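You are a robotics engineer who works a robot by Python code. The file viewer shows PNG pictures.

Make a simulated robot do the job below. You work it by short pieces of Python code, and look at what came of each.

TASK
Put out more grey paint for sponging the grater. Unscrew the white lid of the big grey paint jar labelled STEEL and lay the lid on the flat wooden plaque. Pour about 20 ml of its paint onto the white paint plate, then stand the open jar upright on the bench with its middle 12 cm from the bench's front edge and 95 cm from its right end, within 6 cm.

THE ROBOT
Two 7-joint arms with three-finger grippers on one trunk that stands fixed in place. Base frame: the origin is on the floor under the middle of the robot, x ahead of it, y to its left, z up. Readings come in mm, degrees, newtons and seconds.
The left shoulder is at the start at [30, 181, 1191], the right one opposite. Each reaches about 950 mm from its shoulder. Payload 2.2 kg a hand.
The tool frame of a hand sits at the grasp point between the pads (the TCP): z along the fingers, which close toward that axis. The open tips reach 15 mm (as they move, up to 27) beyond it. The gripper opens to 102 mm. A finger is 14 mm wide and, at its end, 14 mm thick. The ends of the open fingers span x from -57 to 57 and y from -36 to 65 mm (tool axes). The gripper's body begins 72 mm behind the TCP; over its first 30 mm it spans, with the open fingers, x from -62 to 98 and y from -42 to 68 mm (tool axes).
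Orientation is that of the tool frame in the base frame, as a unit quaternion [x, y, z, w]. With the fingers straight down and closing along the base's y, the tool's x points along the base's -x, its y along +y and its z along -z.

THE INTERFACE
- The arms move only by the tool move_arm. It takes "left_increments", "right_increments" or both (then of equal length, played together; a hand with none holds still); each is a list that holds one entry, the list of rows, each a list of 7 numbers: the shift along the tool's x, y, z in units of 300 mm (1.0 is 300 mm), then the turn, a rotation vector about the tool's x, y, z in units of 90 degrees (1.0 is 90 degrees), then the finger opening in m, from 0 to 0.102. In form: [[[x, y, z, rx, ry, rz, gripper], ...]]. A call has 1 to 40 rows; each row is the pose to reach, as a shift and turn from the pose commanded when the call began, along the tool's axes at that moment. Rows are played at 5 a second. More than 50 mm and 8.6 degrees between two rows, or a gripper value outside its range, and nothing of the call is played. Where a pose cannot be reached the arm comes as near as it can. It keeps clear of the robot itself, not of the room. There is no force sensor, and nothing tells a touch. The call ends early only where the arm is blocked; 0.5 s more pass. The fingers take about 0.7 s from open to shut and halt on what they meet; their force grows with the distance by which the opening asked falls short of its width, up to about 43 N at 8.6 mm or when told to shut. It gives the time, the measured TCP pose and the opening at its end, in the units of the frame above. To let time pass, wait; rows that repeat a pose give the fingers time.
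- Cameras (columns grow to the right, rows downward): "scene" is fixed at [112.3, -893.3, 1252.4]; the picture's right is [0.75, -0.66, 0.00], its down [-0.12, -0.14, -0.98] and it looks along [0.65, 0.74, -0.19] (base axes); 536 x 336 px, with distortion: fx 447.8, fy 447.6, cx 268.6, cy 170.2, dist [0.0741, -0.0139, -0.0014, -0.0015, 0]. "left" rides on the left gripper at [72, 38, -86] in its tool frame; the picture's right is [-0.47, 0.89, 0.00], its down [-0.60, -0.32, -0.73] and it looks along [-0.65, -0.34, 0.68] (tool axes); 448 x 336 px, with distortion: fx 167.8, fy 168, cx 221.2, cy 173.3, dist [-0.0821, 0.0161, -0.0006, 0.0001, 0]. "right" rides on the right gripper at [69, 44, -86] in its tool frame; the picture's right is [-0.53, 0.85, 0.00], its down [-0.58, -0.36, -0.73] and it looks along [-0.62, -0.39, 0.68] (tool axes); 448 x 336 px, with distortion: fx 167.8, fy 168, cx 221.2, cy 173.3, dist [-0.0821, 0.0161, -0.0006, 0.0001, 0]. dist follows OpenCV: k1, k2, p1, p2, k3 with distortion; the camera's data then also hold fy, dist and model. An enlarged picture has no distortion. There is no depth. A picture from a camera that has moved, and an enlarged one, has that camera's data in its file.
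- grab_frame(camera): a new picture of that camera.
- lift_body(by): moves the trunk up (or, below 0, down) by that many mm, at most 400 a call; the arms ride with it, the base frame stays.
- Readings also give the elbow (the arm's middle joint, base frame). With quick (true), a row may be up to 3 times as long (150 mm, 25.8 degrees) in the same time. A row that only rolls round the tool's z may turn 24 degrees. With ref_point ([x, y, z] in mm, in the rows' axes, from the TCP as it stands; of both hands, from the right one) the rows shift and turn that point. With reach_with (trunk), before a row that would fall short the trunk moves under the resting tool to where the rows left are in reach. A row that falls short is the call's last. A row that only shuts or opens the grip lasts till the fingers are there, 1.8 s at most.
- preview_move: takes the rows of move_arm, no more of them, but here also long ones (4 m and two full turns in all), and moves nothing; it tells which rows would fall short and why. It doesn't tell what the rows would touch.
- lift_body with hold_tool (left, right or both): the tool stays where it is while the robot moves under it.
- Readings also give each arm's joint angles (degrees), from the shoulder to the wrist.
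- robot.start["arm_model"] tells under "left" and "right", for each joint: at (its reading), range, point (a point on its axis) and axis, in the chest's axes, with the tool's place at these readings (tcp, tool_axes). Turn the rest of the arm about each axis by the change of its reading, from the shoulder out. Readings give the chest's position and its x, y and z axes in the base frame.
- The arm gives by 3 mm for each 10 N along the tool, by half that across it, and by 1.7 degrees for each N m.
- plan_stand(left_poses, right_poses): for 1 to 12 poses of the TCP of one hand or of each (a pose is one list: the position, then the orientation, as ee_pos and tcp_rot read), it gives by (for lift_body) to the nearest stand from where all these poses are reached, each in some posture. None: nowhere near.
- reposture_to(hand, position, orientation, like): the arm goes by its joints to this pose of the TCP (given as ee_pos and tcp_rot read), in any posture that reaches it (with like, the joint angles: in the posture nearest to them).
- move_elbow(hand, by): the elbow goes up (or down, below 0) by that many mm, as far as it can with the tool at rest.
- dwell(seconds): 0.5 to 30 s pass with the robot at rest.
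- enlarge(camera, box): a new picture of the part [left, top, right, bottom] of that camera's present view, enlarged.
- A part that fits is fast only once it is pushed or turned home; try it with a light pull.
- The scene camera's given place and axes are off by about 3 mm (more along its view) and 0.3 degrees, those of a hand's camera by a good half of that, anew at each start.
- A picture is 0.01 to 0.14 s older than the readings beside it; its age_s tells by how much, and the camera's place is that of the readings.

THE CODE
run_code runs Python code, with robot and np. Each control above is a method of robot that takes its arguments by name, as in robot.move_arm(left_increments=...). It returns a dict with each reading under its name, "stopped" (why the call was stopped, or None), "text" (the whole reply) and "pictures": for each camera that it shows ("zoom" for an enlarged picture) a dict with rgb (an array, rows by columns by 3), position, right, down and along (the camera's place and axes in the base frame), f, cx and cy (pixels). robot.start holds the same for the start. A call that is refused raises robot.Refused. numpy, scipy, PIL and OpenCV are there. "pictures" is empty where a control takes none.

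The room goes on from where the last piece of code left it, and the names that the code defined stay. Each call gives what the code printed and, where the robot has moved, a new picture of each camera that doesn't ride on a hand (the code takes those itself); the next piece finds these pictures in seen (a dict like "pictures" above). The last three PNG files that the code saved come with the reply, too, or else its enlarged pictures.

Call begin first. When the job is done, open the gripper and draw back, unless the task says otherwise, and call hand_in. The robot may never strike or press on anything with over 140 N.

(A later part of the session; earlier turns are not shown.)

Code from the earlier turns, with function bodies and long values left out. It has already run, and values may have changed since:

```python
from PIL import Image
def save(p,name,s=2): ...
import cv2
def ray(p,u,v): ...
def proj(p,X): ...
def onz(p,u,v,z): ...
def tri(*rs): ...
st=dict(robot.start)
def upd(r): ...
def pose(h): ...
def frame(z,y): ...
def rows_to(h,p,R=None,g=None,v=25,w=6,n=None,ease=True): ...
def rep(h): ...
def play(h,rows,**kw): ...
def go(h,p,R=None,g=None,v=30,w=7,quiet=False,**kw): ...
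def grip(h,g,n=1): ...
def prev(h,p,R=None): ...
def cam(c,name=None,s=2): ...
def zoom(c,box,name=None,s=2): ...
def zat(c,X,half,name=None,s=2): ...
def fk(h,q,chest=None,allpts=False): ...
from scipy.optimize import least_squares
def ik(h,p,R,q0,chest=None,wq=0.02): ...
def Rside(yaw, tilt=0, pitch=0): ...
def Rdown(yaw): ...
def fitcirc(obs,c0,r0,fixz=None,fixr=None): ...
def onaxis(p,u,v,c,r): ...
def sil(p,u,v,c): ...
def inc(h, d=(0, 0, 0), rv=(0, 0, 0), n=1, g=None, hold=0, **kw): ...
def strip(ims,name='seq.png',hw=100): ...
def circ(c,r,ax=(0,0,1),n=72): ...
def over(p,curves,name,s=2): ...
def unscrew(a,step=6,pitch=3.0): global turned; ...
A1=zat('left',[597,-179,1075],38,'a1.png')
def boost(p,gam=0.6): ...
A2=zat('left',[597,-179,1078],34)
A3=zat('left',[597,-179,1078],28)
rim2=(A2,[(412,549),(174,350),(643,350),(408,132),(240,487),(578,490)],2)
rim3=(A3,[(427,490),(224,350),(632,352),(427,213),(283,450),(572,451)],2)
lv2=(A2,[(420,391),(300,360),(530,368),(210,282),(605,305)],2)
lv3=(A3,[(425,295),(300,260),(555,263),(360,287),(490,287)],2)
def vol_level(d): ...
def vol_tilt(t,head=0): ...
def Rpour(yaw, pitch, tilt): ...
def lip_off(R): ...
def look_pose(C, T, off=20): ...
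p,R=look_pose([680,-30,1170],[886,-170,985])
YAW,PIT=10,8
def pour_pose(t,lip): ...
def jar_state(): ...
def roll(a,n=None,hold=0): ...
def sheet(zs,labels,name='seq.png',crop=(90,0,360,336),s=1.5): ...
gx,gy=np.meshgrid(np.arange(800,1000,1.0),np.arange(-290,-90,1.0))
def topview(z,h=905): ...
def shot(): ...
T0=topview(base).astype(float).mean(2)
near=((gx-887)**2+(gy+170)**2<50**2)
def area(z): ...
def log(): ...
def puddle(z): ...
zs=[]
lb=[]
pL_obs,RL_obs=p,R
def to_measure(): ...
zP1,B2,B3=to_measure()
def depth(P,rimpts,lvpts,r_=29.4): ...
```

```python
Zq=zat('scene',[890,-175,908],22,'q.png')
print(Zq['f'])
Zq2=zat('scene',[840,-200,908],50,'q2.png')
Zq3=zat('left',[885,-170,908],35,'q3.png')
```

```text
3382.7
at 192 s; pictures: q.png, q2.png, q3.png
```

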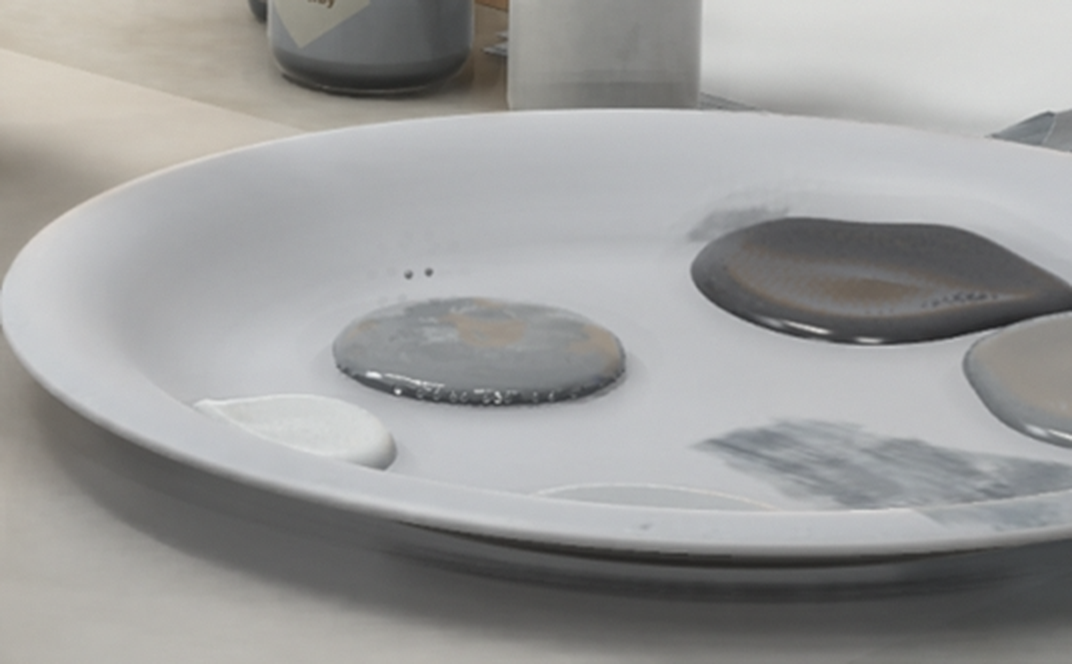

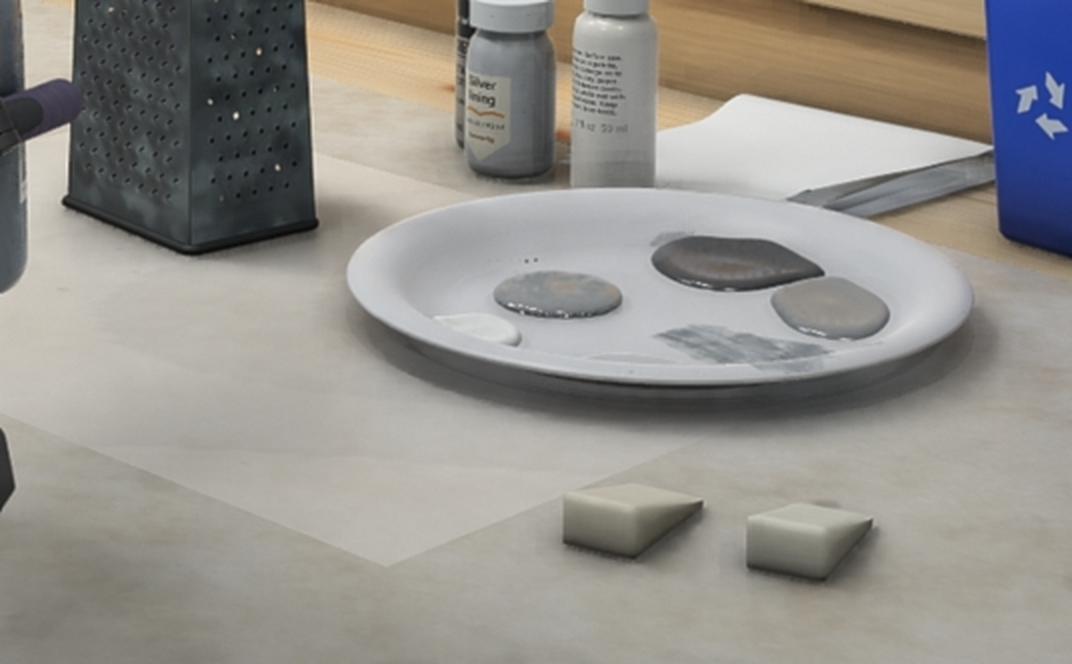

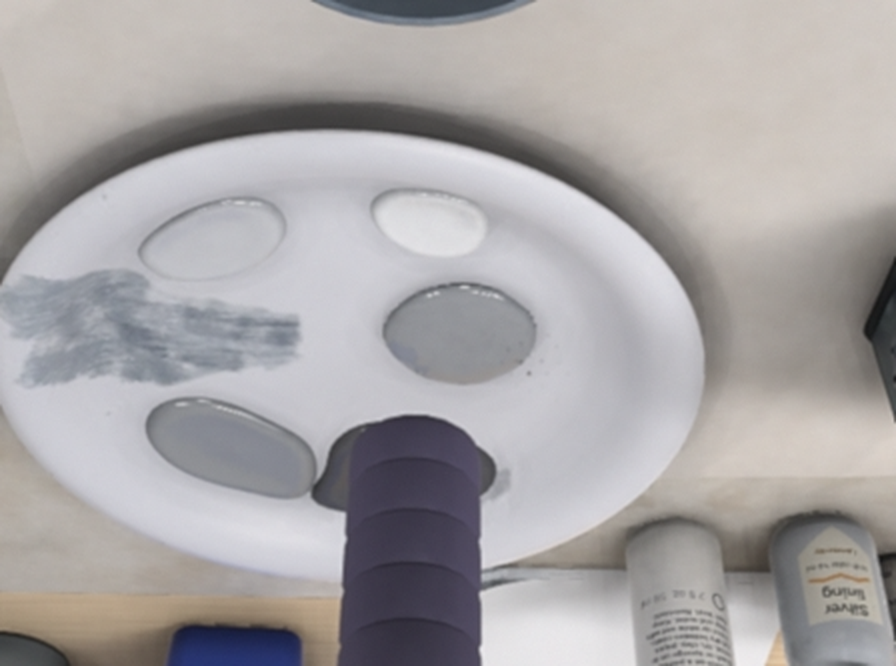

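```python
go('left',[635,-179,1145],Rdown(30),v=25); upd(robot.dwell(seconds=1))
B1=zat('left',[597,-179,1075],38)
def stretch(P,lo=35,hi=110):
    q=dict(P); q['rgb']=(np.clip((P['rgb'].astype(float)-lo)/(hi-lo),0,1)*255).astype(np.uint8); return q
save(stretch(A1,30,95),'a1.png'); save(stretch(B1,30,95),'b1.png')
Image.fromarray(np.hstack([stretch(A2,35,100)['rgb'][50:290,70:340],stretch(B2,35,100)['rgb'][50:290,70:340]])).resize((1620,720),Image.LANCZOS).save('ab2.png')
```

```text
left t 193.8 p [ 634.6 -180.1 1144.7] z [-0.002, -0.001, -1.0] y [-0.499, 0.867, 0.001] g 98.2 q [-33.7, 77.1, -2.0, 21.9, -16.6, 94.0, 64.1]
at 195 s; pictures: scene, a1.png, b1.png, ab2.png
```

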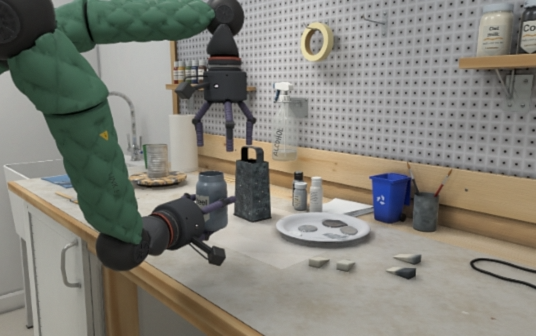

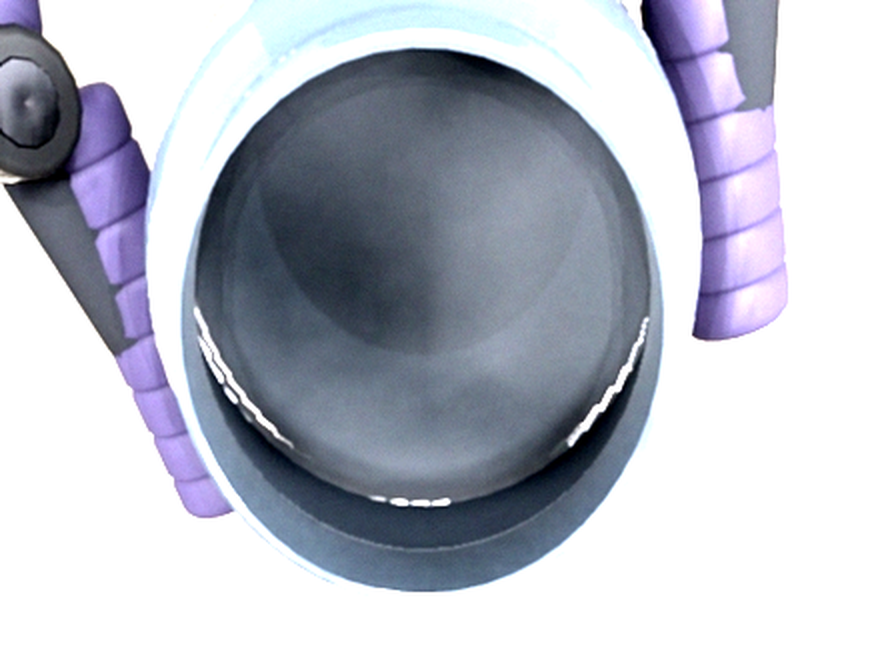

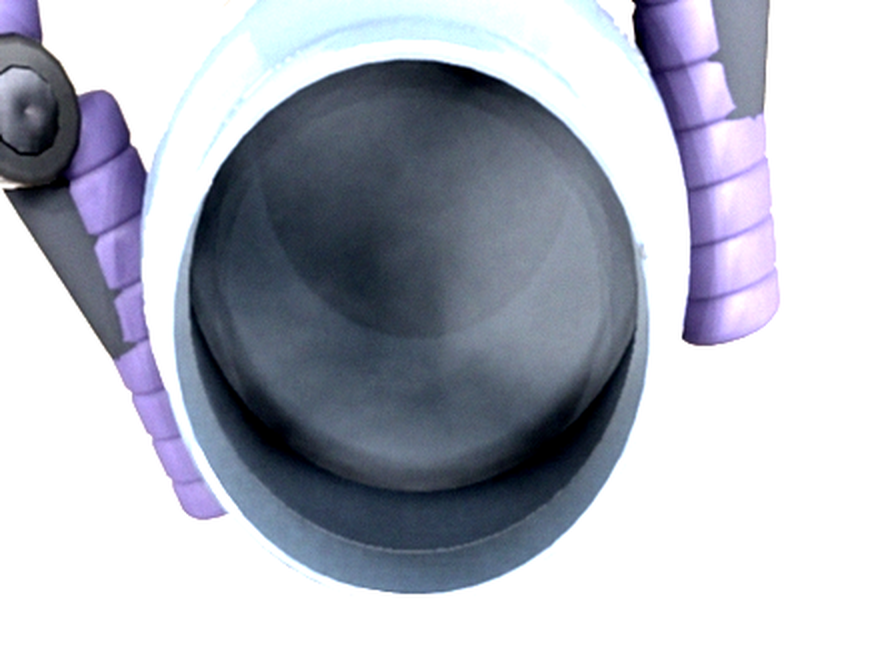

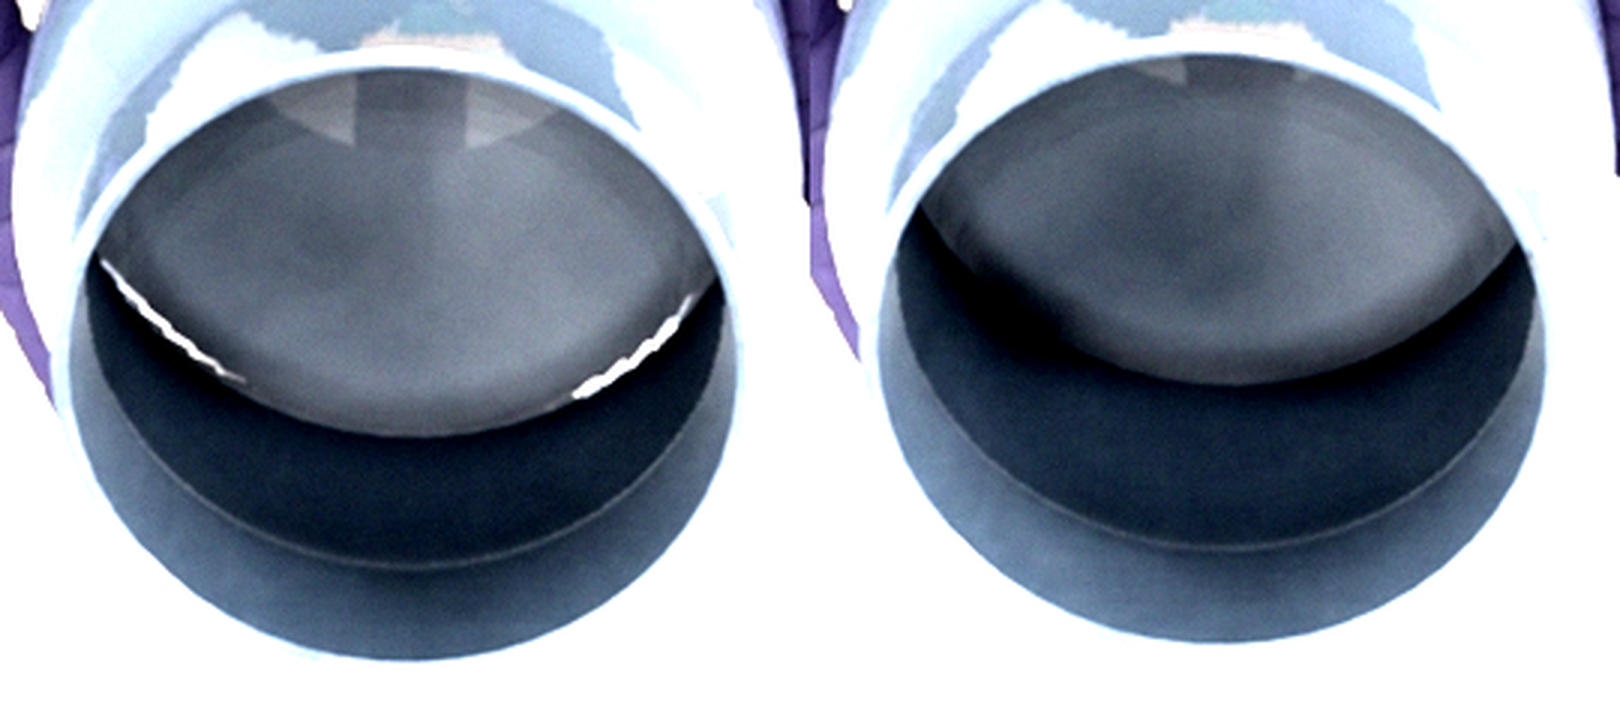

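```python
np.set_printoptions(precision=2)
print('mirror A2'); a=depth(A2,rim2[1],[(2*u,2*v) for u,v in [(188.3,99),(225.7,99.7),(161.7,83.3),(255,85)]],23.7); print(np.array(a)/2)
rimB2=[(412,538),(174,340),(643,340),(408,123),(240,477),(578,480)]
print('mirror B2'); a=depth(B2,rimB2,[(2*u,2*v) for u,v in [(195.7,77.7),(232,77.3),(180,72)]],23.7); print(np.array(a)/2)
def prof(P,u,lo,hi,th=1.2):
    g=P['rgb'][:,u-6:u+7].astype(float).mean((1,2)); d=np.diff(g)
    return [(round(float(2*(i+0.5+0.5*(d[i-1]-d[i+1])/(d[i-1]-2*d[i]+d[i+1]))),1),round(float(d[i]),1)) for i in range(lo,hi) if abs(d[i])>th and abs(d[i])>=abs(d[i-1]) and abs(d[i])>=abs(d[i+1])]
print(prof(A1,212,10,310)); print(prof(B1,208,10,310))
def fit_inner(P,pts):
    return pts
for P,rp,mp,ep in ((A1,[(425,592),(195,300),(652,300),(422,48)],[(425,354)],[(420,506)]),(B1,[(415,593),(190,305),(638,305),(415,60)],[(415,339)],[(412,492)])):
    x,res=fitcirc([(P,rp,2)],[597,-179,1083],23.7,fixr=23.7); out=[]
    for (u,v),r_ in ((mp[0],23.7),(ep[0],29.4)):
        o,d=ray(P,u/2,v/2); a=d[:2]@d[:2]; e=o[:2]-x[:2]; b=e@d[:2]; t=(-b+np.sqrt(b*b-a*(e@e-r_*r_)))/a; out.append(x[2]-(o+t*d)[2])
    print(x,res,'mirror',out[0]/2,'edge',out[1])
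```

```text
mirror A2
[ 595.6 -183.7 1083.8   25. ] [-0.1 -0.1 -0.1  0.1  0.1  0.1] [82.3 82.3 84.5 83.6]
[41.13 41.15 42.23 41.81]
mirror B2
[ 595.7 -183.8 1083.2   25. ] [-0.1 -0.2 -0.1  0.1  0.2  0.1] [93.2 92.2 93.9]
[46.58 46.08 46.95]
[(28.7, 17.8), (38.8, -15.9), (47.3, -34.9), (75.7, 2.2), (85.0, 2.0), (354.1, 1.6), (445.0, 1.2), (477.6, -2.3), (500.0, 44.3), (504.6, -59.3), (547.1, 9.3), (551.3, -5.7), (586.8, -1.3), (592.4, 71.2), (600.1, -40.3), (604.1, 29.2), (608.8, -1.7)]
[(40.4, 18.1), (50.4, -15.8), (58.7, -32.4), (86.9, 2.0), (96.9, 1.3), (337.9, 1.6), (467.8, -2.3), (490.2, -5.9), (495.4, 1.6), (500.6, 1.4), (508.9, 1.3), (548.8, 9.0), (552.8, -5.3), (557.1, 1.3), (567.0, 1.9), (594.2, 60.8), (601.3, -36.3), (605.6, 33.7)]
[ 596.4 -182.1 1078.9   23.7] [ 0.5 -0.6 -0.6  0.7] mirror 40.74694720635597 edge 37.59888141852093
[ 597.6 -182.7 1077.9   23.7] [ 0.5 -0.6 -0.6  0.7] mirror 45.77050718045177 edge 43.47759207155809
at 195 s; pictures: none, as the robot has not moved
```

```python
def level2(P,show=True):
    # automatic reading for the pose-2 view: outer rim edges, paint edge and mirror edge along the picture's middle
    g=P['rgb'].astype(float).mean(2)
    def edge(line,lo,hi,sign,last=False,th=None):
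        d=np.diff(line)*sign; seg=d[lo:hi]
        if th is None: i=lo+int(np.argmax(seg))
        else:
            c=[i for i in range(lo,hi) if d[i]>th and d[i]>=d[i-1] and d[i]>=d[i+1]]; i=c[-1] if last else c[0]
        return i+0.5+0.5*(d[i-1]-d[i+1])/(d[i-1]-2*d[i]+d[i+1])
    rowm=g[165:176].mean(0); uL=edge(rowm,70,110,-1,th=12); uR=edge(rowm,300,345,1,last=True,th=12); u=int(round((uL+uR)/2))
    col=g[:,u-4:u+5].mean(1); vT=edge(col,45,90,-1); vB=edge(col,245,290,1,last=True,th=12)
    vE=edge(col,140,205,-1)
    # solve centre from the near inner rim edge, the far outer rim edge and the two sides
    def f(x):
        o=[]
        for (a,b),r_ in (((u,vT),23.7),((u,vB),24.8),((uL,170),24.8),((uR,170),24.8)):
            o.append(np.linalg.norm(onz(P,a,b,x[2])[:2]-x[:2])-r_)
        return o
    x=least_squares(f,[596,-182,1083]).x
    def dd(a,b,r_):
        o,d=ray(P,a,b); A=d[:2]@d[:2]; e=o[:2]-x[:2]; B=e@d[:2]; t=(-B+np.sqrt(B*B-A*(e@e-r_*r_)))/A; return x[2]-(o+t*d)[2]
    tilt=pose('right')[1].apply([0,-1,0])
    print('centre',x.round(1),'px',np.round([uL,uR,vT,vB,vE],1),'edge depth',round(dd(u,vE,29.4),2))
    return dd(u,vE,29.4)
level2(A2); level2(B2)
go('left',[585,-179,1145],Rdown(30),v=25); upd(robot.dwell(seconds=1))
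C2=zat('left',[597,-179,1078],34); level2(C2)
upd(robot.dwell(seconds=30))
D2=zat('left',[597,-179,1078],34); level2(D2)
Image.fromarray(np.hstack([stretch(C2,35,100)['rgb'][50:290,70:340],stretch(D2,35,100)['rgb'][50:290,70:340]])).resize((1620,720),Image.LANCZOS).save('ab2.png')
Zq=zat('scene',[890,-175,908],22,'q.png')
```

```text
centre [ 593.5 -184.8 1086.7] px [ 76.9 321.3  70.4 274.3 194.9] edge depth 40.11
centre [ 594.9 -184.3 1083.8] px [ 83.  320.8  65.8 268.5 177.4] edge depth 45.7
left t 196.5 p [ 584.9 -177.8 1144.9] z [0.001, -0.002, -1.0] y [-0.5, 0.866, -0.002] g 98.2 q [-35.9, 55.5, 13.7, 41.6, -16.3, 81.3, 70.1]
centre [ 594.4 -184.6 1083.8] px [ 82.4 319.6  67.5 270.7 180.4] edge depth 45.45
centre [ 594.3 -184.6 1084. ] px [ 82.3 319.6  66.9 270.7 180.3] edge depth 45.36
at 227 s; pictures: scene, ab2.png, q.png
```

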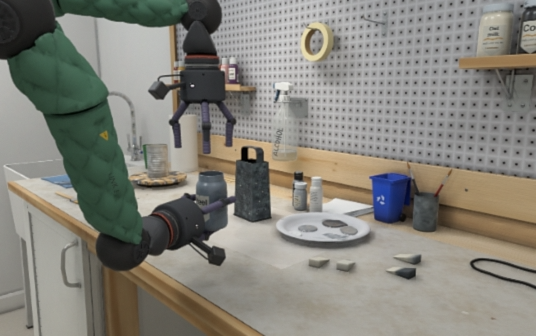

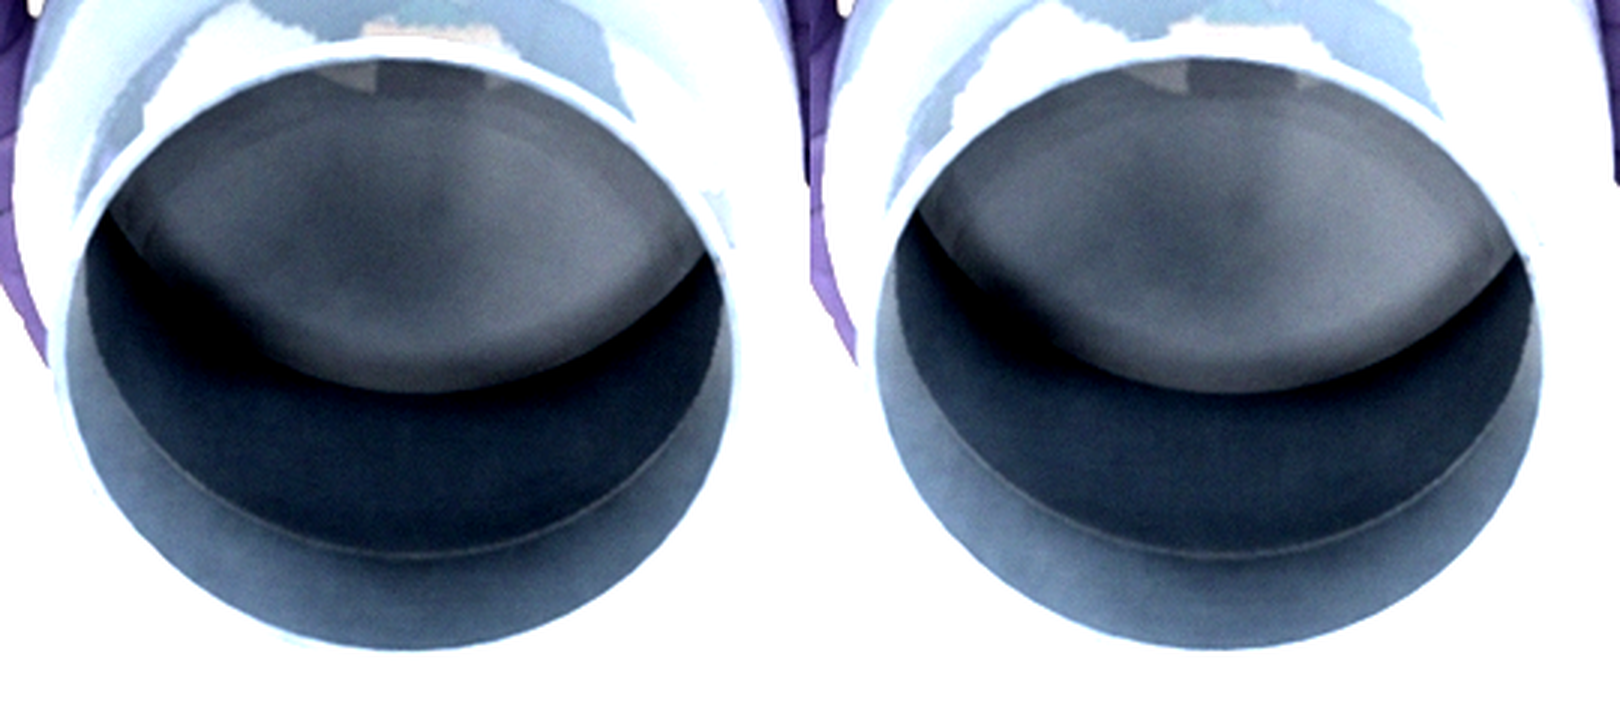

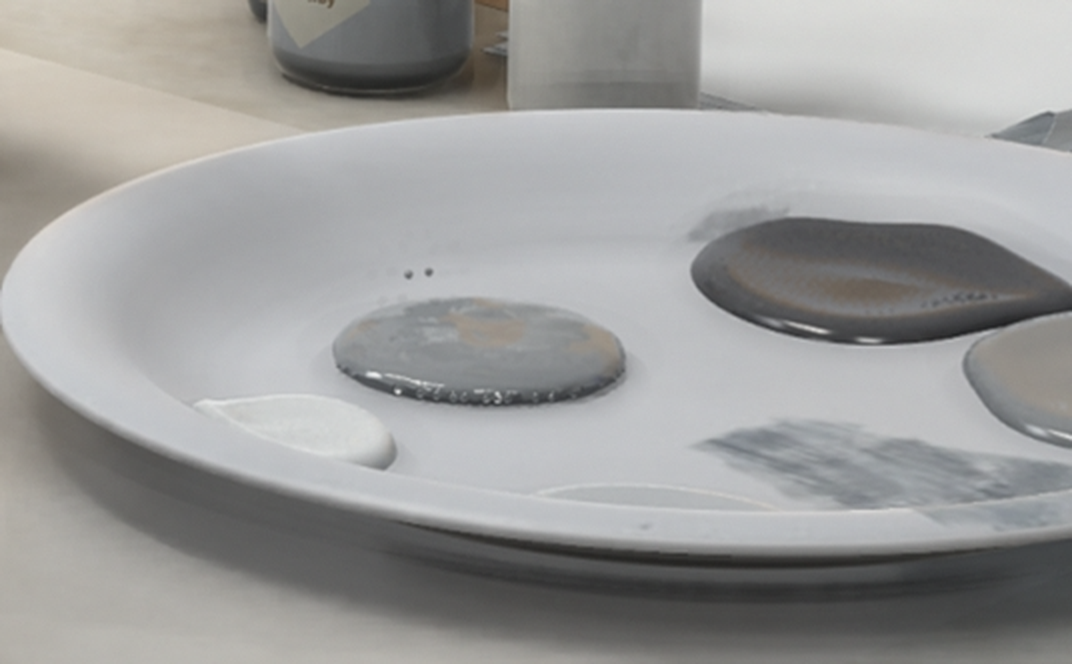

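```python
def to_pour(t0):
    go('left',[600,-40,1190],Rdown(10),v=30,quiet=True)
    go('right',[750,-225,1020],Rside(12),v=18,quiet=True)
    go('right',[890,-225,1020],Rside(10,0,8),v=18,quiet=True)
    go('left',pL_obs,RL_obs,v=25)
    pp,RR=pour_pose(45,[888,-172,1040]); go('right',pp,RR,v=10,w=4,quiet=True)
    pp=np.array([890,-168,0])-lip_off(Rpour(YAW,PIT,66)); pp[2]=992
    go('right',pp,Rpour(YAW,PIT,t0),v=6,w=2); upd(robot.dwell(seconds=1.5)); print(jar_state())
to_pour(60)
def shot2():
    p=cam('left'); u,v=proj(p,np.array([884,-172,950.]))[0]
    return zoom('left',[u-66,v-50,u+66,v+50])
def pdiam(z):
    # radial edge search round the puddle in a top view
    T=cv2.GaussianBlur(topview(z).astype(np.float32).mean(2),(0,0),0.7); c=np.array([883.,-164.]); pts=[]
    for a in np.radians(np.arange(0,360,10)):
        r=np.arange(16,48,0.5); x=c[0]+r*np.cos(a)-800; y=c[1]+r*np.sin(a)+290
        l=cv2.remap(T,x[None].astype(np.float32),y[None].astype(np.float32),cv2.INTER_LINEAR)[0]
        d=l[3:]-l[:-3]; cand=[i for i in range(1,len(d)-1) if d[i]>0.6*d.max() and d[i]>=d[i-1] and d[i]>=d[i+1]]
        i=cand[0] if cand else int(np.argmax(d)); pts.append(c+(r[i]+0.75)*np.array([np.cos(a),np.sin(a)]))
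    pts=np.array(pts); s=least_squares(lambda x:np.linalg.norm(pts-x[:2],axis=1)-x[2],[*c,25],loss='cauchy',f_scale=1.0)
    return round(float(2*s.x[2]),1)
zs=[];lb=[]
def log():
    z=shot2(); a=pdiam(z); zs.append(z); lb.append(f"t={st['t']} tilt={jar_state()[0]} D={a}"); print(lb[-1],jar_state()[1]); return a
print(pdiam(zP1)); log()
for a in (2,1,1):
    roll(a); upd(robot.dwell(seconds=1.5)); log()
sheet(zs,lb)
```

```text
left t 238.9 p [ 776.1  -95.1 1142.1] z [0.45, -0.309, -0.838] y [0.179, 0.951, -0.254] g 98.2 q [-20.8, 54.7, 14.2, 39.8, -12.6, 46.4, 15.8]
right t 245.4 p [ 900.  -243.9  992.7] z [0.975, 0.175, -0.137] y [0.084, -0.861, -0.502] g 66.7 q [13.2, 61.3, 38.8, 20.1, -47.8, -27.2, -129.2]
(60.02, array([ 892.4, -169.4, 1008.6]))
49.3
t=246.9 tilt=60.02 D=49.8 [ 892.4 -169.4 1008.6]
t=249.1 tilt=61.9 D=49.8 [ 891.  -169.5 1005.2]
t=251.3 tilt=62.93 D=49.8 [ 891.6 -166.8 1004.7]
t=253.5 tilt=63.92 D=49.7 [ 891.3 -166.5 1003.3]
at 254 s; pictures: scene, seq.png
```

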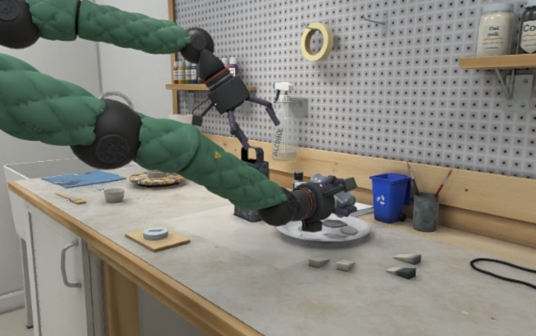

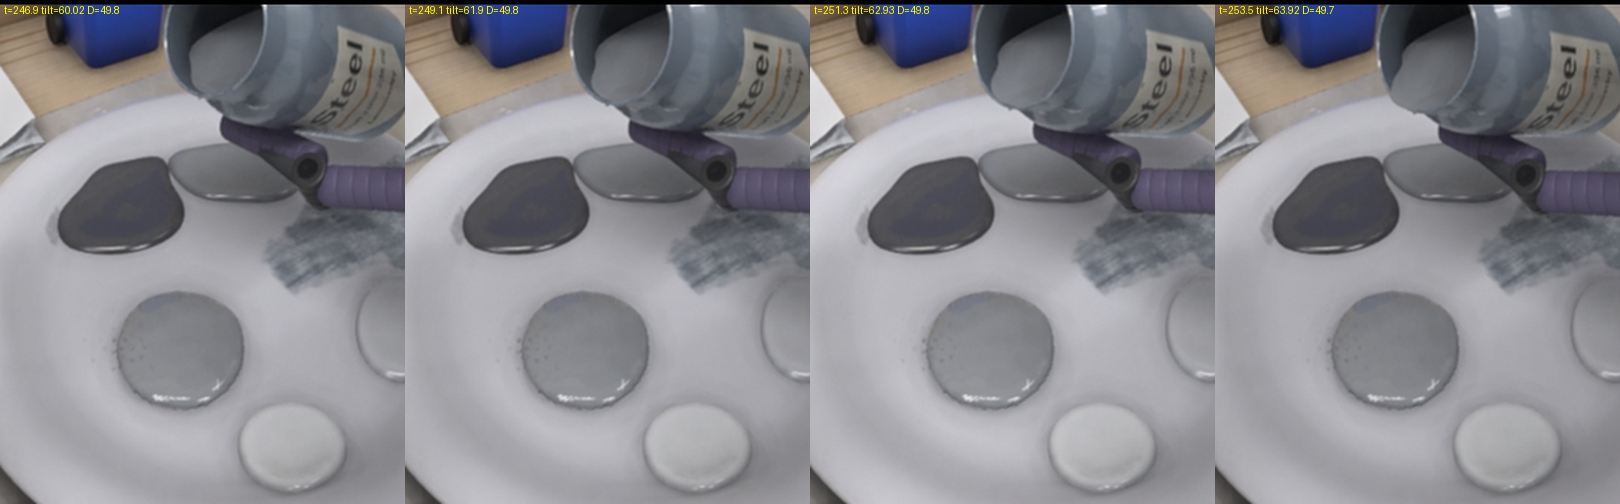

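```python
zs=[];lb=[]
for i in range(6):
    roll(0.55); upd(robot.dwell(seconds=1.5))
    if log()>50.6: break
sheet(zs,lb)
```

```text
t=255.6 tilt=64.5 D=49.8 [ 891.9 -166.3 1002.5]
t=257.6 tilt=64.89 D=49.8 [ 890.7 -167.  1001.9]
t=259.7 tilt=65.63 D=49.7 [ 890.9 -168.2  999.5]
t=261.9 tilt=65.8 D=54.1 [ 890.3 -168.   999.5]
at 262 s; pictures: scene, seq.png
```

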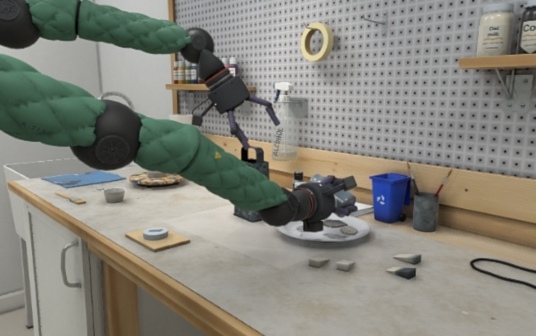

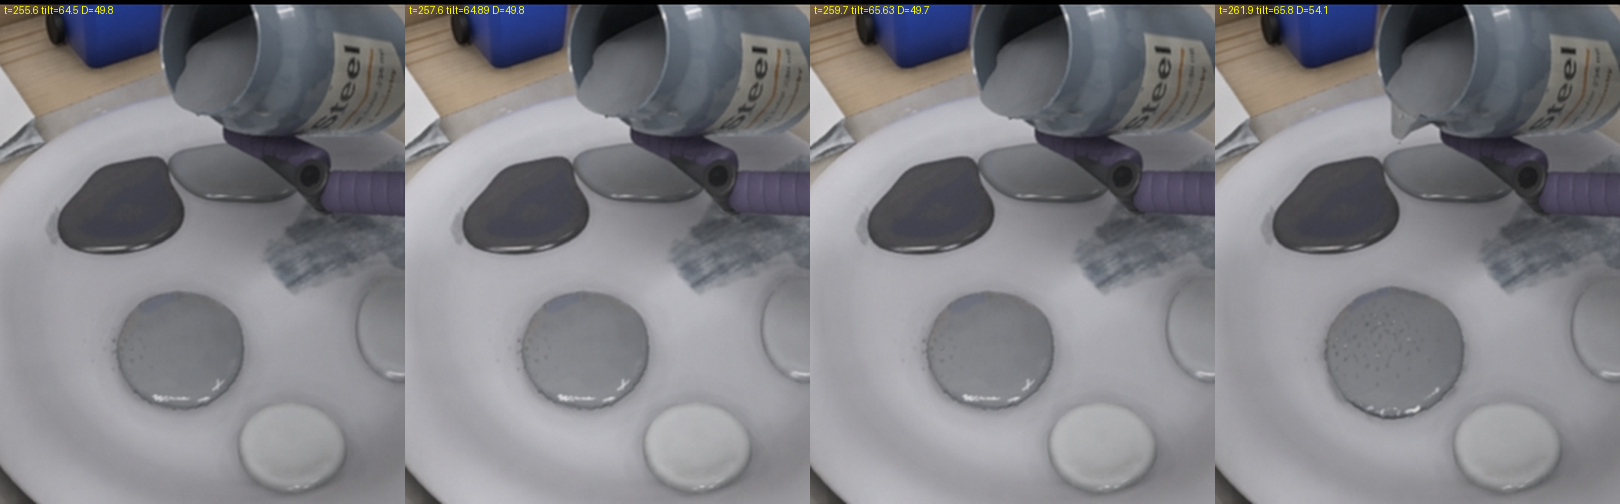

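```python
zs=[];lb=[]
roll(-10,n=3); upd(robot.dwell(seconds=2)); log()
upd(robot.dwell(seconds=2)); log()
zP2,E2,E3=to_measure()
print('D',pdiam(zP2)); level2(E2)
Image.fromarray(np.hstack([stretch(D2,35,100)['rgb'][50:290,70:340],stretch(E2,35,100)['rgb'][50:290,70:340]])).resize((1620,720),Image.LANCZOS).save('ab2.png')
save(zP2,'p.png')
Zq=zat('scene',[890,-175,908],22,'q.png')
```

```text
t=267.2 tilt=56.08 D=51.9 [ 893.4 -170.3 1012.2]
t=269.2 tilt=56.08 D=52.1 [ 893.4 -170.3 1012.1]
right t 273.0 p [ 891.5 -224.8 1021.7] z [0.976, 0.172, -0.136] y [-0.134, -0.026, -0.991] g 66.4 q [11.0, 55.5, 34.0, 36.1, -37.2, -29.8, -80.5]
left t 277.4 p [ 599.7  -40.7 1190.4] z [0.0, 0.0, -1.0] y [-0.169, 0.986, 0.0] g 98.2 q [-26.8, 39.0, 16.2, 54.6, -18.1, 79.6, 41.3]
right t 280.1 p [ 749.7 -214.5 1017.7] z [0.97, 0.241, -0.0] y [-0.002, 0.005, -1.0] g 66.4 q [16.0, 31.0, 56.7, 57.5, -36.0, -55.7, -89.7]
right t 283.2 p [ 597.1 -180.6 1008.9] z [0.939, 0.343, -0.004] y [-0.004, -0.003, -1.0] g 66.4 q [21.1, 11.5, 70.3, 79.8, -43.0, -69.3, -96.8]
left t 285.3 p [ 529.4 -109.  1158.8] z [0.003, 0.004, -1.0] y [0.335, 0.942, 0.004] g 98.2 q [-34.4, 34.5, 21.7, 64.1, -17.6, 72.0, 22.0]
left t 288.9 p [ 586.9 -178.7 1144.7] z [0.002, -0.001, -1.0] y [-0.499, 0.867, -0.002] g 98.2 q [-35.9, 56.0, 13.1, 41.5, -16.3, 81.5, 69.8]
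right t 289.9 p [ 595.8 -180.  1009.4] z [0.939, 0.344, -0.003] y [-0.002, -0.003, -1.0] g 66.4 q [21.0, 11.4, 70.4, 79.9, -42.9, -69.4, -96.9]
D 51.8
centre [ 594.2 -183.6 1083. ] px [ 83.2 323.2  57.8 266.3 175.7] edge depth 45.87
at 290 s; pictures: scene, ab2.png, p.png, q.png
```

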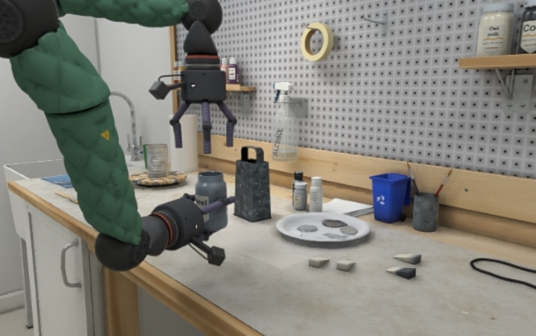

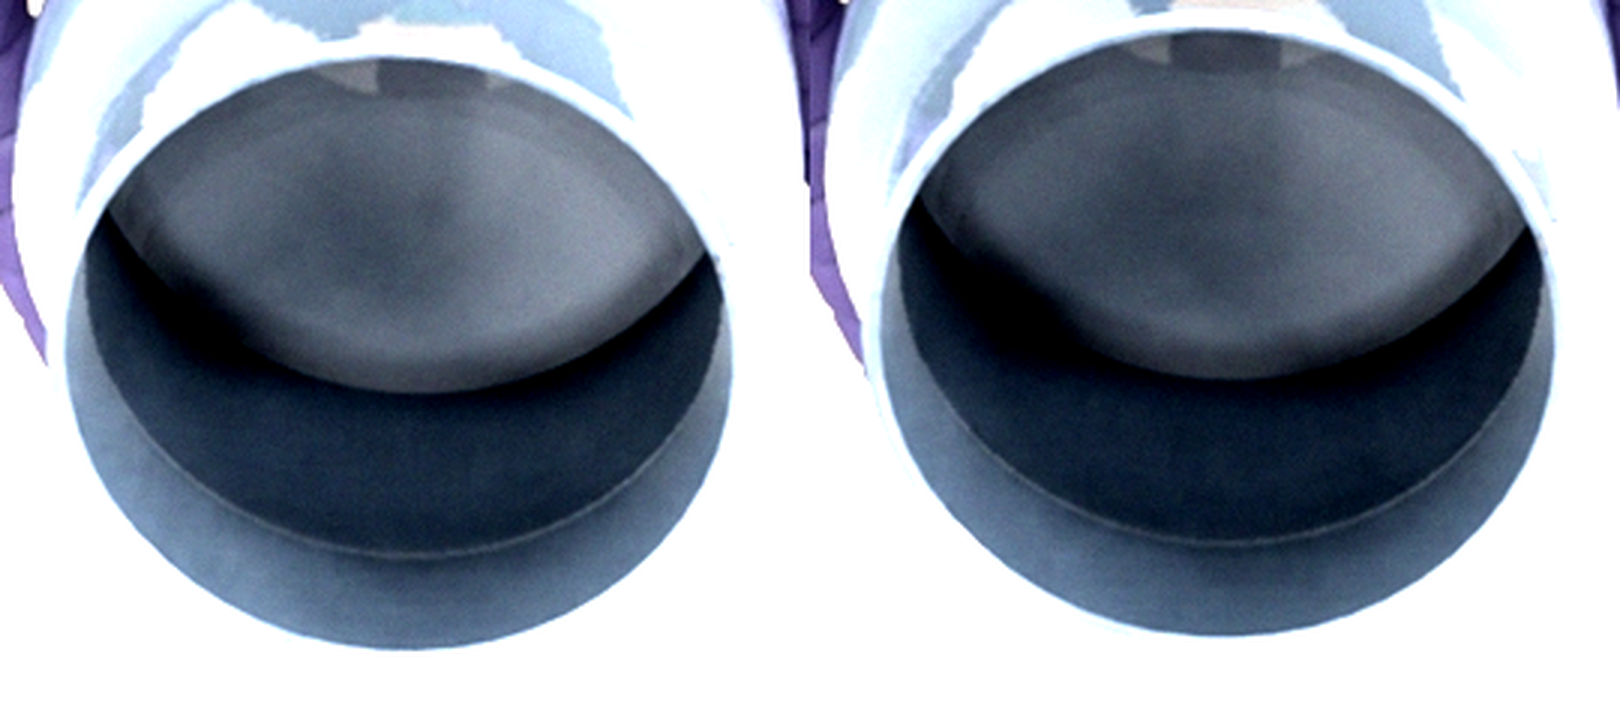

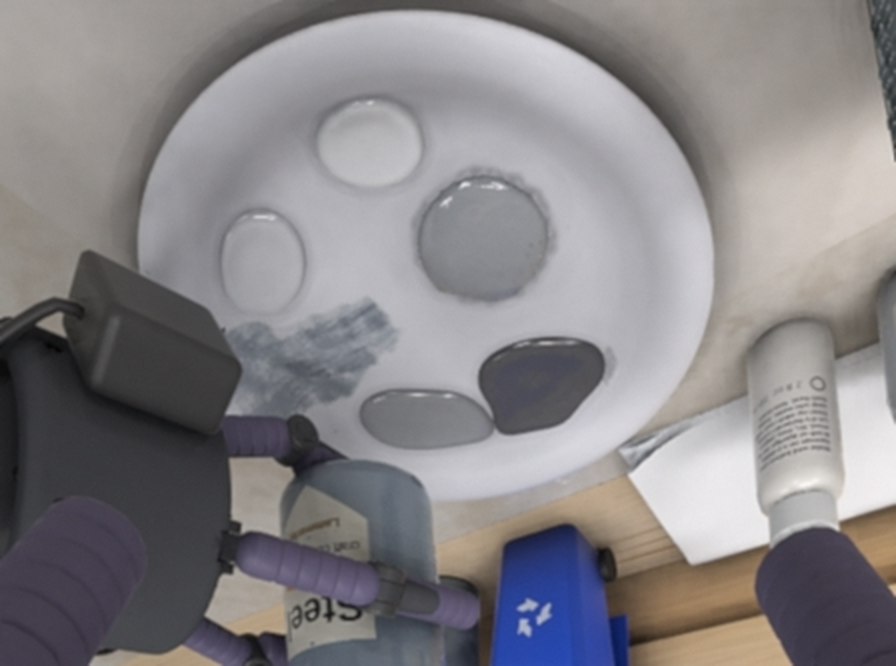

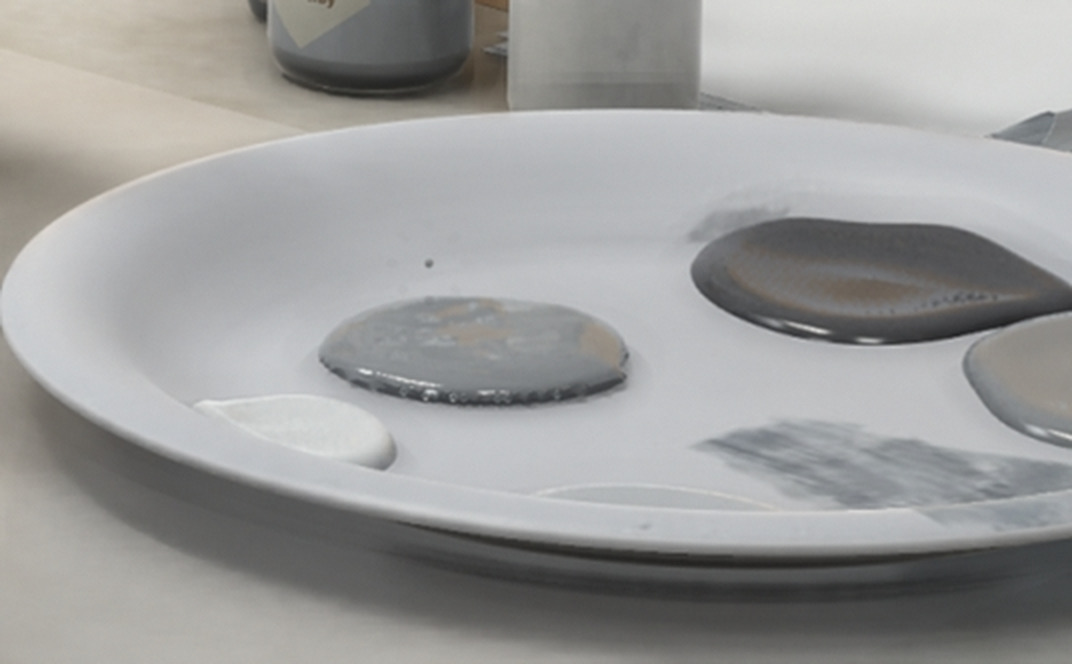

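```python
to_pour(62)
zs=[];lb=[]
log(); roll(3); upd(robot.dwell(seconds=1.0)); log()
roll(66.9-jar_state()[0]); t_start=st['t']
for i in range(22):
    upd(robot.dwell(seconds=0.8))
    if log()>62.5: break
roll(-10,n=3); upd(robot.dwell(seconds=3)); log()
k=np.linspace(1,len(zs)-1,8).round().astype(int)
sheet([zs[i] for i in k],[lb[i] for i in k])
```

```text
left t 300.9 p [ 774.3  -94.5 1144.7] z [0.459, -0.309, -0.833] y [0.173, 0.951, -0.257] g 98.2 q [-20.8, 53.9, 14.4, 40.8, -13.0, 45.6, 16.6]
right t 307.5 p [ 899.4 -243.   990.6] z [0.974, 0.175, -0.142] y [0.089, -0.877, -0.472] g 67.0 q [13.2, 61.0, 38.5, 21.1, -47.7, -27.1, -131.4]
(62.33, array([ 891.5, -166.8, 1004.4]))
t=309.0 tilt=62.33 D=50.9 [ 891.5 -166.8 1004.4]
t=311.0 tilt=65.38 D=54.3 [ 889.9 -167.7  999.9]
t=312.5 tilt=66.39 D=55.9 [ 890.1 -167.5  998.5]
t=313.4 tilt=66.39 D=57.3 [ 890.1 -167.5  998.6]
t=314.3 tilt=66.39 D=58.1 [ 890.1 -167.5  998.6]
t=315.2 tilt=66.39 D=58.8 [ 890.1 -167.5  998.6]
t=316.1 tilt=66.39 D=59.3 [ 890.1 -167.5  998.6]
t=317.0 tilt=66.39 D=59.6 [ 890.1 -167.5  998.6]
t=317.9 tilt=66.39 D=59.6 [ 890.1 -167.5  998.6]
t=318.8 tilt=66.39 D=60.0 [ 890.1 -167.5  998.6]
t=319.6 tilt=66.39 D=60.3 [ 890.1 -167.5  998.6]
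t=320.5 tilt=66.39 D=60.8 [ 890.1 -167.5  998.6]
t=321.4 tilt=66.39 D=60.7 [ 890.1 -167.5  998.6]
t=322.3 tilt=66.39 D=60.9 [ 890.1 -167.5  998.6]
t=323.2 tilt=66.39 D=61.4 [ 890.1 -167.5  998.6]
t=324.1 tilt=66.39 D=61.2 [ 890.1 -167.5  998.6]
t=325.0 tilt=66.39 D=61.3 [ 890.1 -167.5  998.6]
t=325.9 tilt=66.39 D=61.4 [ 890.1 -167.5  998.6]
t=326.7 tilt=66.39 D=61.5 [ 890.1 -167.5  998.6]
t=327.6 tilt=66.39 D=61.6 [ 890.1 -167.5  998.6]
t=328.5 tilt=66.39 D=62.3 [ 890.1 -167.5  998.6]
t=329.4 tilt=66.39 D=62.2 [ 890.1 -167.5  998.6]
t=330.3 tilt=66.39 D=62.3 [ 890.1 -167.5  998.6]
t=331.1 tilt=66.39 D=62.2 [ 890.1 -167.5  998.6]
t=335.4 tilt=57.16 D=59.5 [ 892.4 -169.3 1011. ]
at 335 s; pictures: scene, seq.png
```

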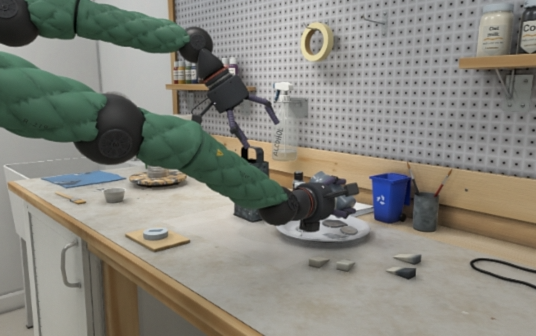

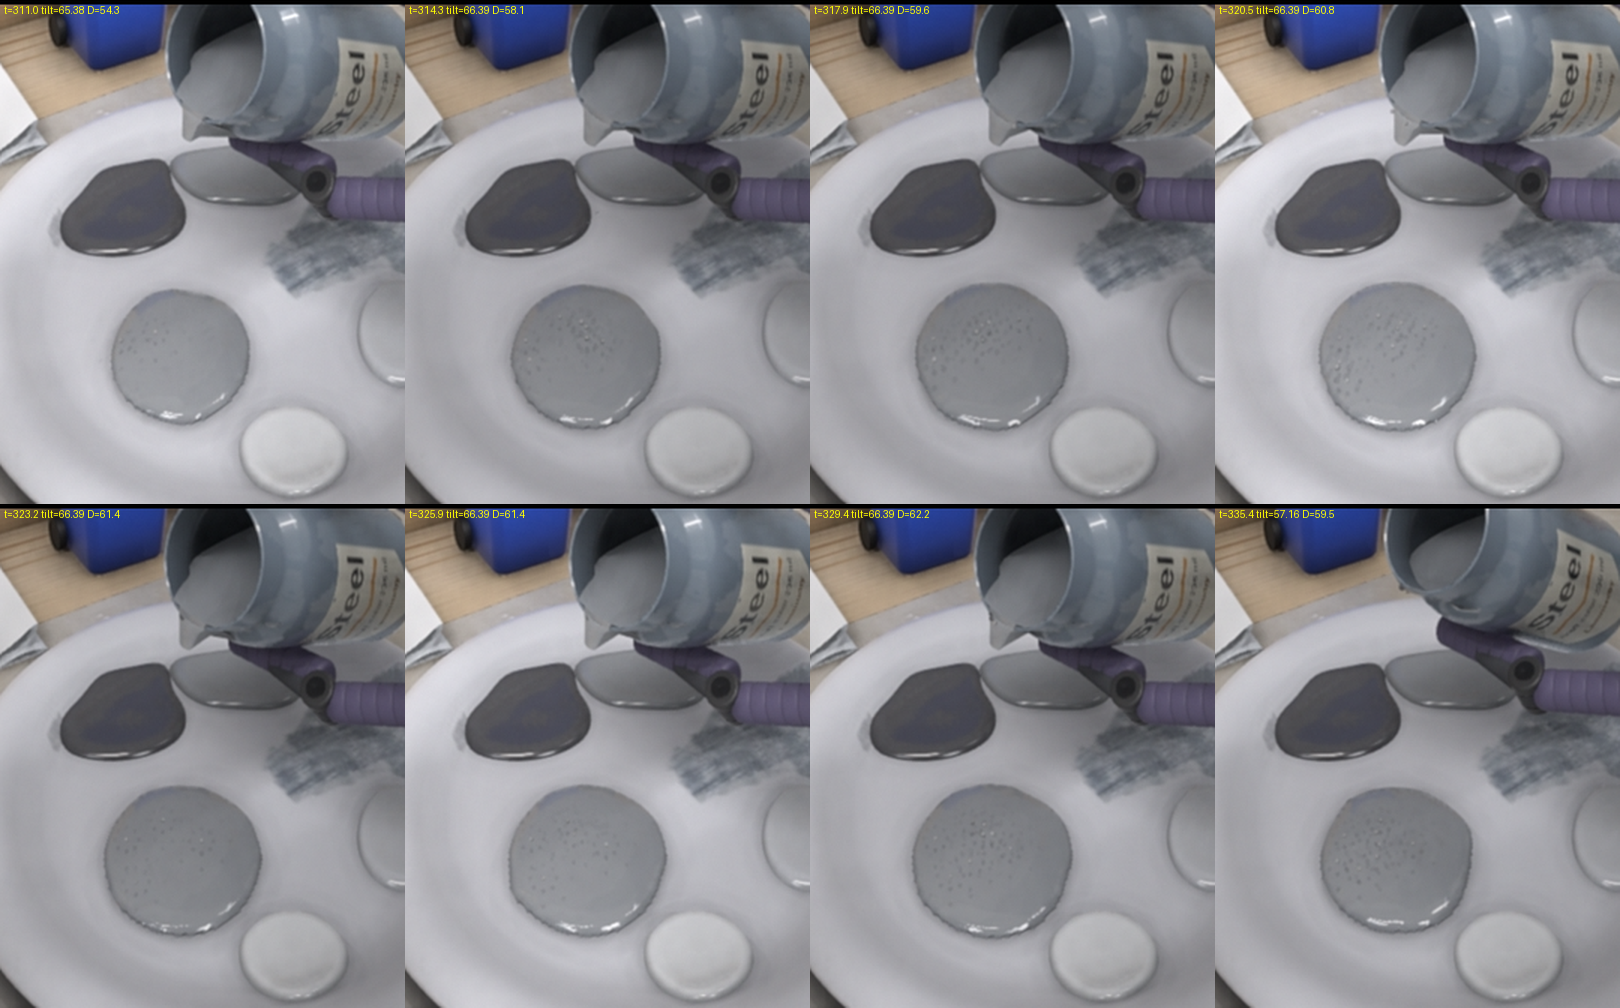

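```python
zP3,F2,F3=to_measure()
print('D',pdiam(zP3)); level2(F2)
Image.fromarray(np.hstack([stretch(E2,35,100)['rgb'][50:290,70:340],stretch(F2,35,100)['rgb'][50:290,70:340]])).resize((1620,720),Image.LANCZOS).save('ab2.png')
Zq=zat('scene',[890,-175,908],22,'q.png')
go('left',[635,-179,1145],Rdown(30),v=25); upd(robot.dwell(seconds=1))
F1=zat('left',[597,-179,1075],38); save(stretch(F1,30,95),'b1.png'); print(prof(F1,208,10,310))
```

```text
right t 339.3 p [ 892.  -225.5 1020.4] z [0.976, 0.172, -0.134] y [-0.132, -0.02, -0.991] g 66.4 q [11.1, 56.0, 33.0, 36.8, -36.8, -30.2, -80.4]
left t 343.7 p [ 601.1  -38.6 1189.1] z [0.008, 0.001, -1.0] y [-0.167, 0.986, -0.001] g 98.2 q [-26.7, 39.0, 16.0, 55.0, -18.4, 79.3, 41.1]
right t 346.5 p [ 749.2 -215.3 1019.1] z [0.97, 0.241, -0.005] y [-0.005, 0.0, -1.0] g 66.4 q [15.9, 31.1, 55.6, 58.7, -35.9, -55.6, -90.1]
right t 350.1 p [ 595.5 -177.7 1009.2] z [0.937, 0.35, 0.002] y [0.002, -0.002, -1.0] g 66.4 q [20.8, 12.5, 69.3, 80.5, -42.9, -70.1, -97.1]
left t 351.9 p [ 529.1 -111.6 1161.1] z [-0.007, -0.003, -1.0] y [0.339, 0.941, -0.005] g 98.2 q [-34.5, 34.9, 21.0, 64.0, -17.0, 72.5, 21.6]
left t 355.4 p [ 584.4 -178.2 1145.4] z [0.006, -0.0, -1.0] y [-0.499, 0.867, -0.003] g 98.2 q [-36.0, 55.3, 13.4, 42.6, -16.5, 80.7, 70.2]
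right t 356.4 p [ 595.5 -177.8 1009.2] z [0.938, 0.347, 0.002] y [0.002, -0.002, -1.0] g 66.4 q [20.7, 12.5, 69.3, 80.5, -42.8, -70.1, -97.1]
D 58.1
centre [ 593.7 -181.6 1085.3] px [ 93.8 336.   64.6 270.2 177.4] edge depth 46.34
left t 358.9 p [ 637.2 -180.9 1146.7] z [-0.006, 0.0, -1.0] y [-0.497, 0.868, 0.003] g 98.2 q [-33.6, 84.3, -11.5, 21.8, -16.6, 96.6, 63.1]
[(29.3, -9.5), (38.6, -29.5), (45.7, 1.5), (65.3, 1.2), (338.3, 1.9), (462.0, -1.6), (466.2, -2.2), (489.2, -4.6), (495.6, 1.5), (500.7, 1.7), (545.2, 6.1), (556.0, 1.2), (566.8, 1.2), (586.1, 56.2), (593.8, -38.1), (603.0, -1.4)]
at 360 s; pictures: scene, ab2.png, q.png, b1.png
```

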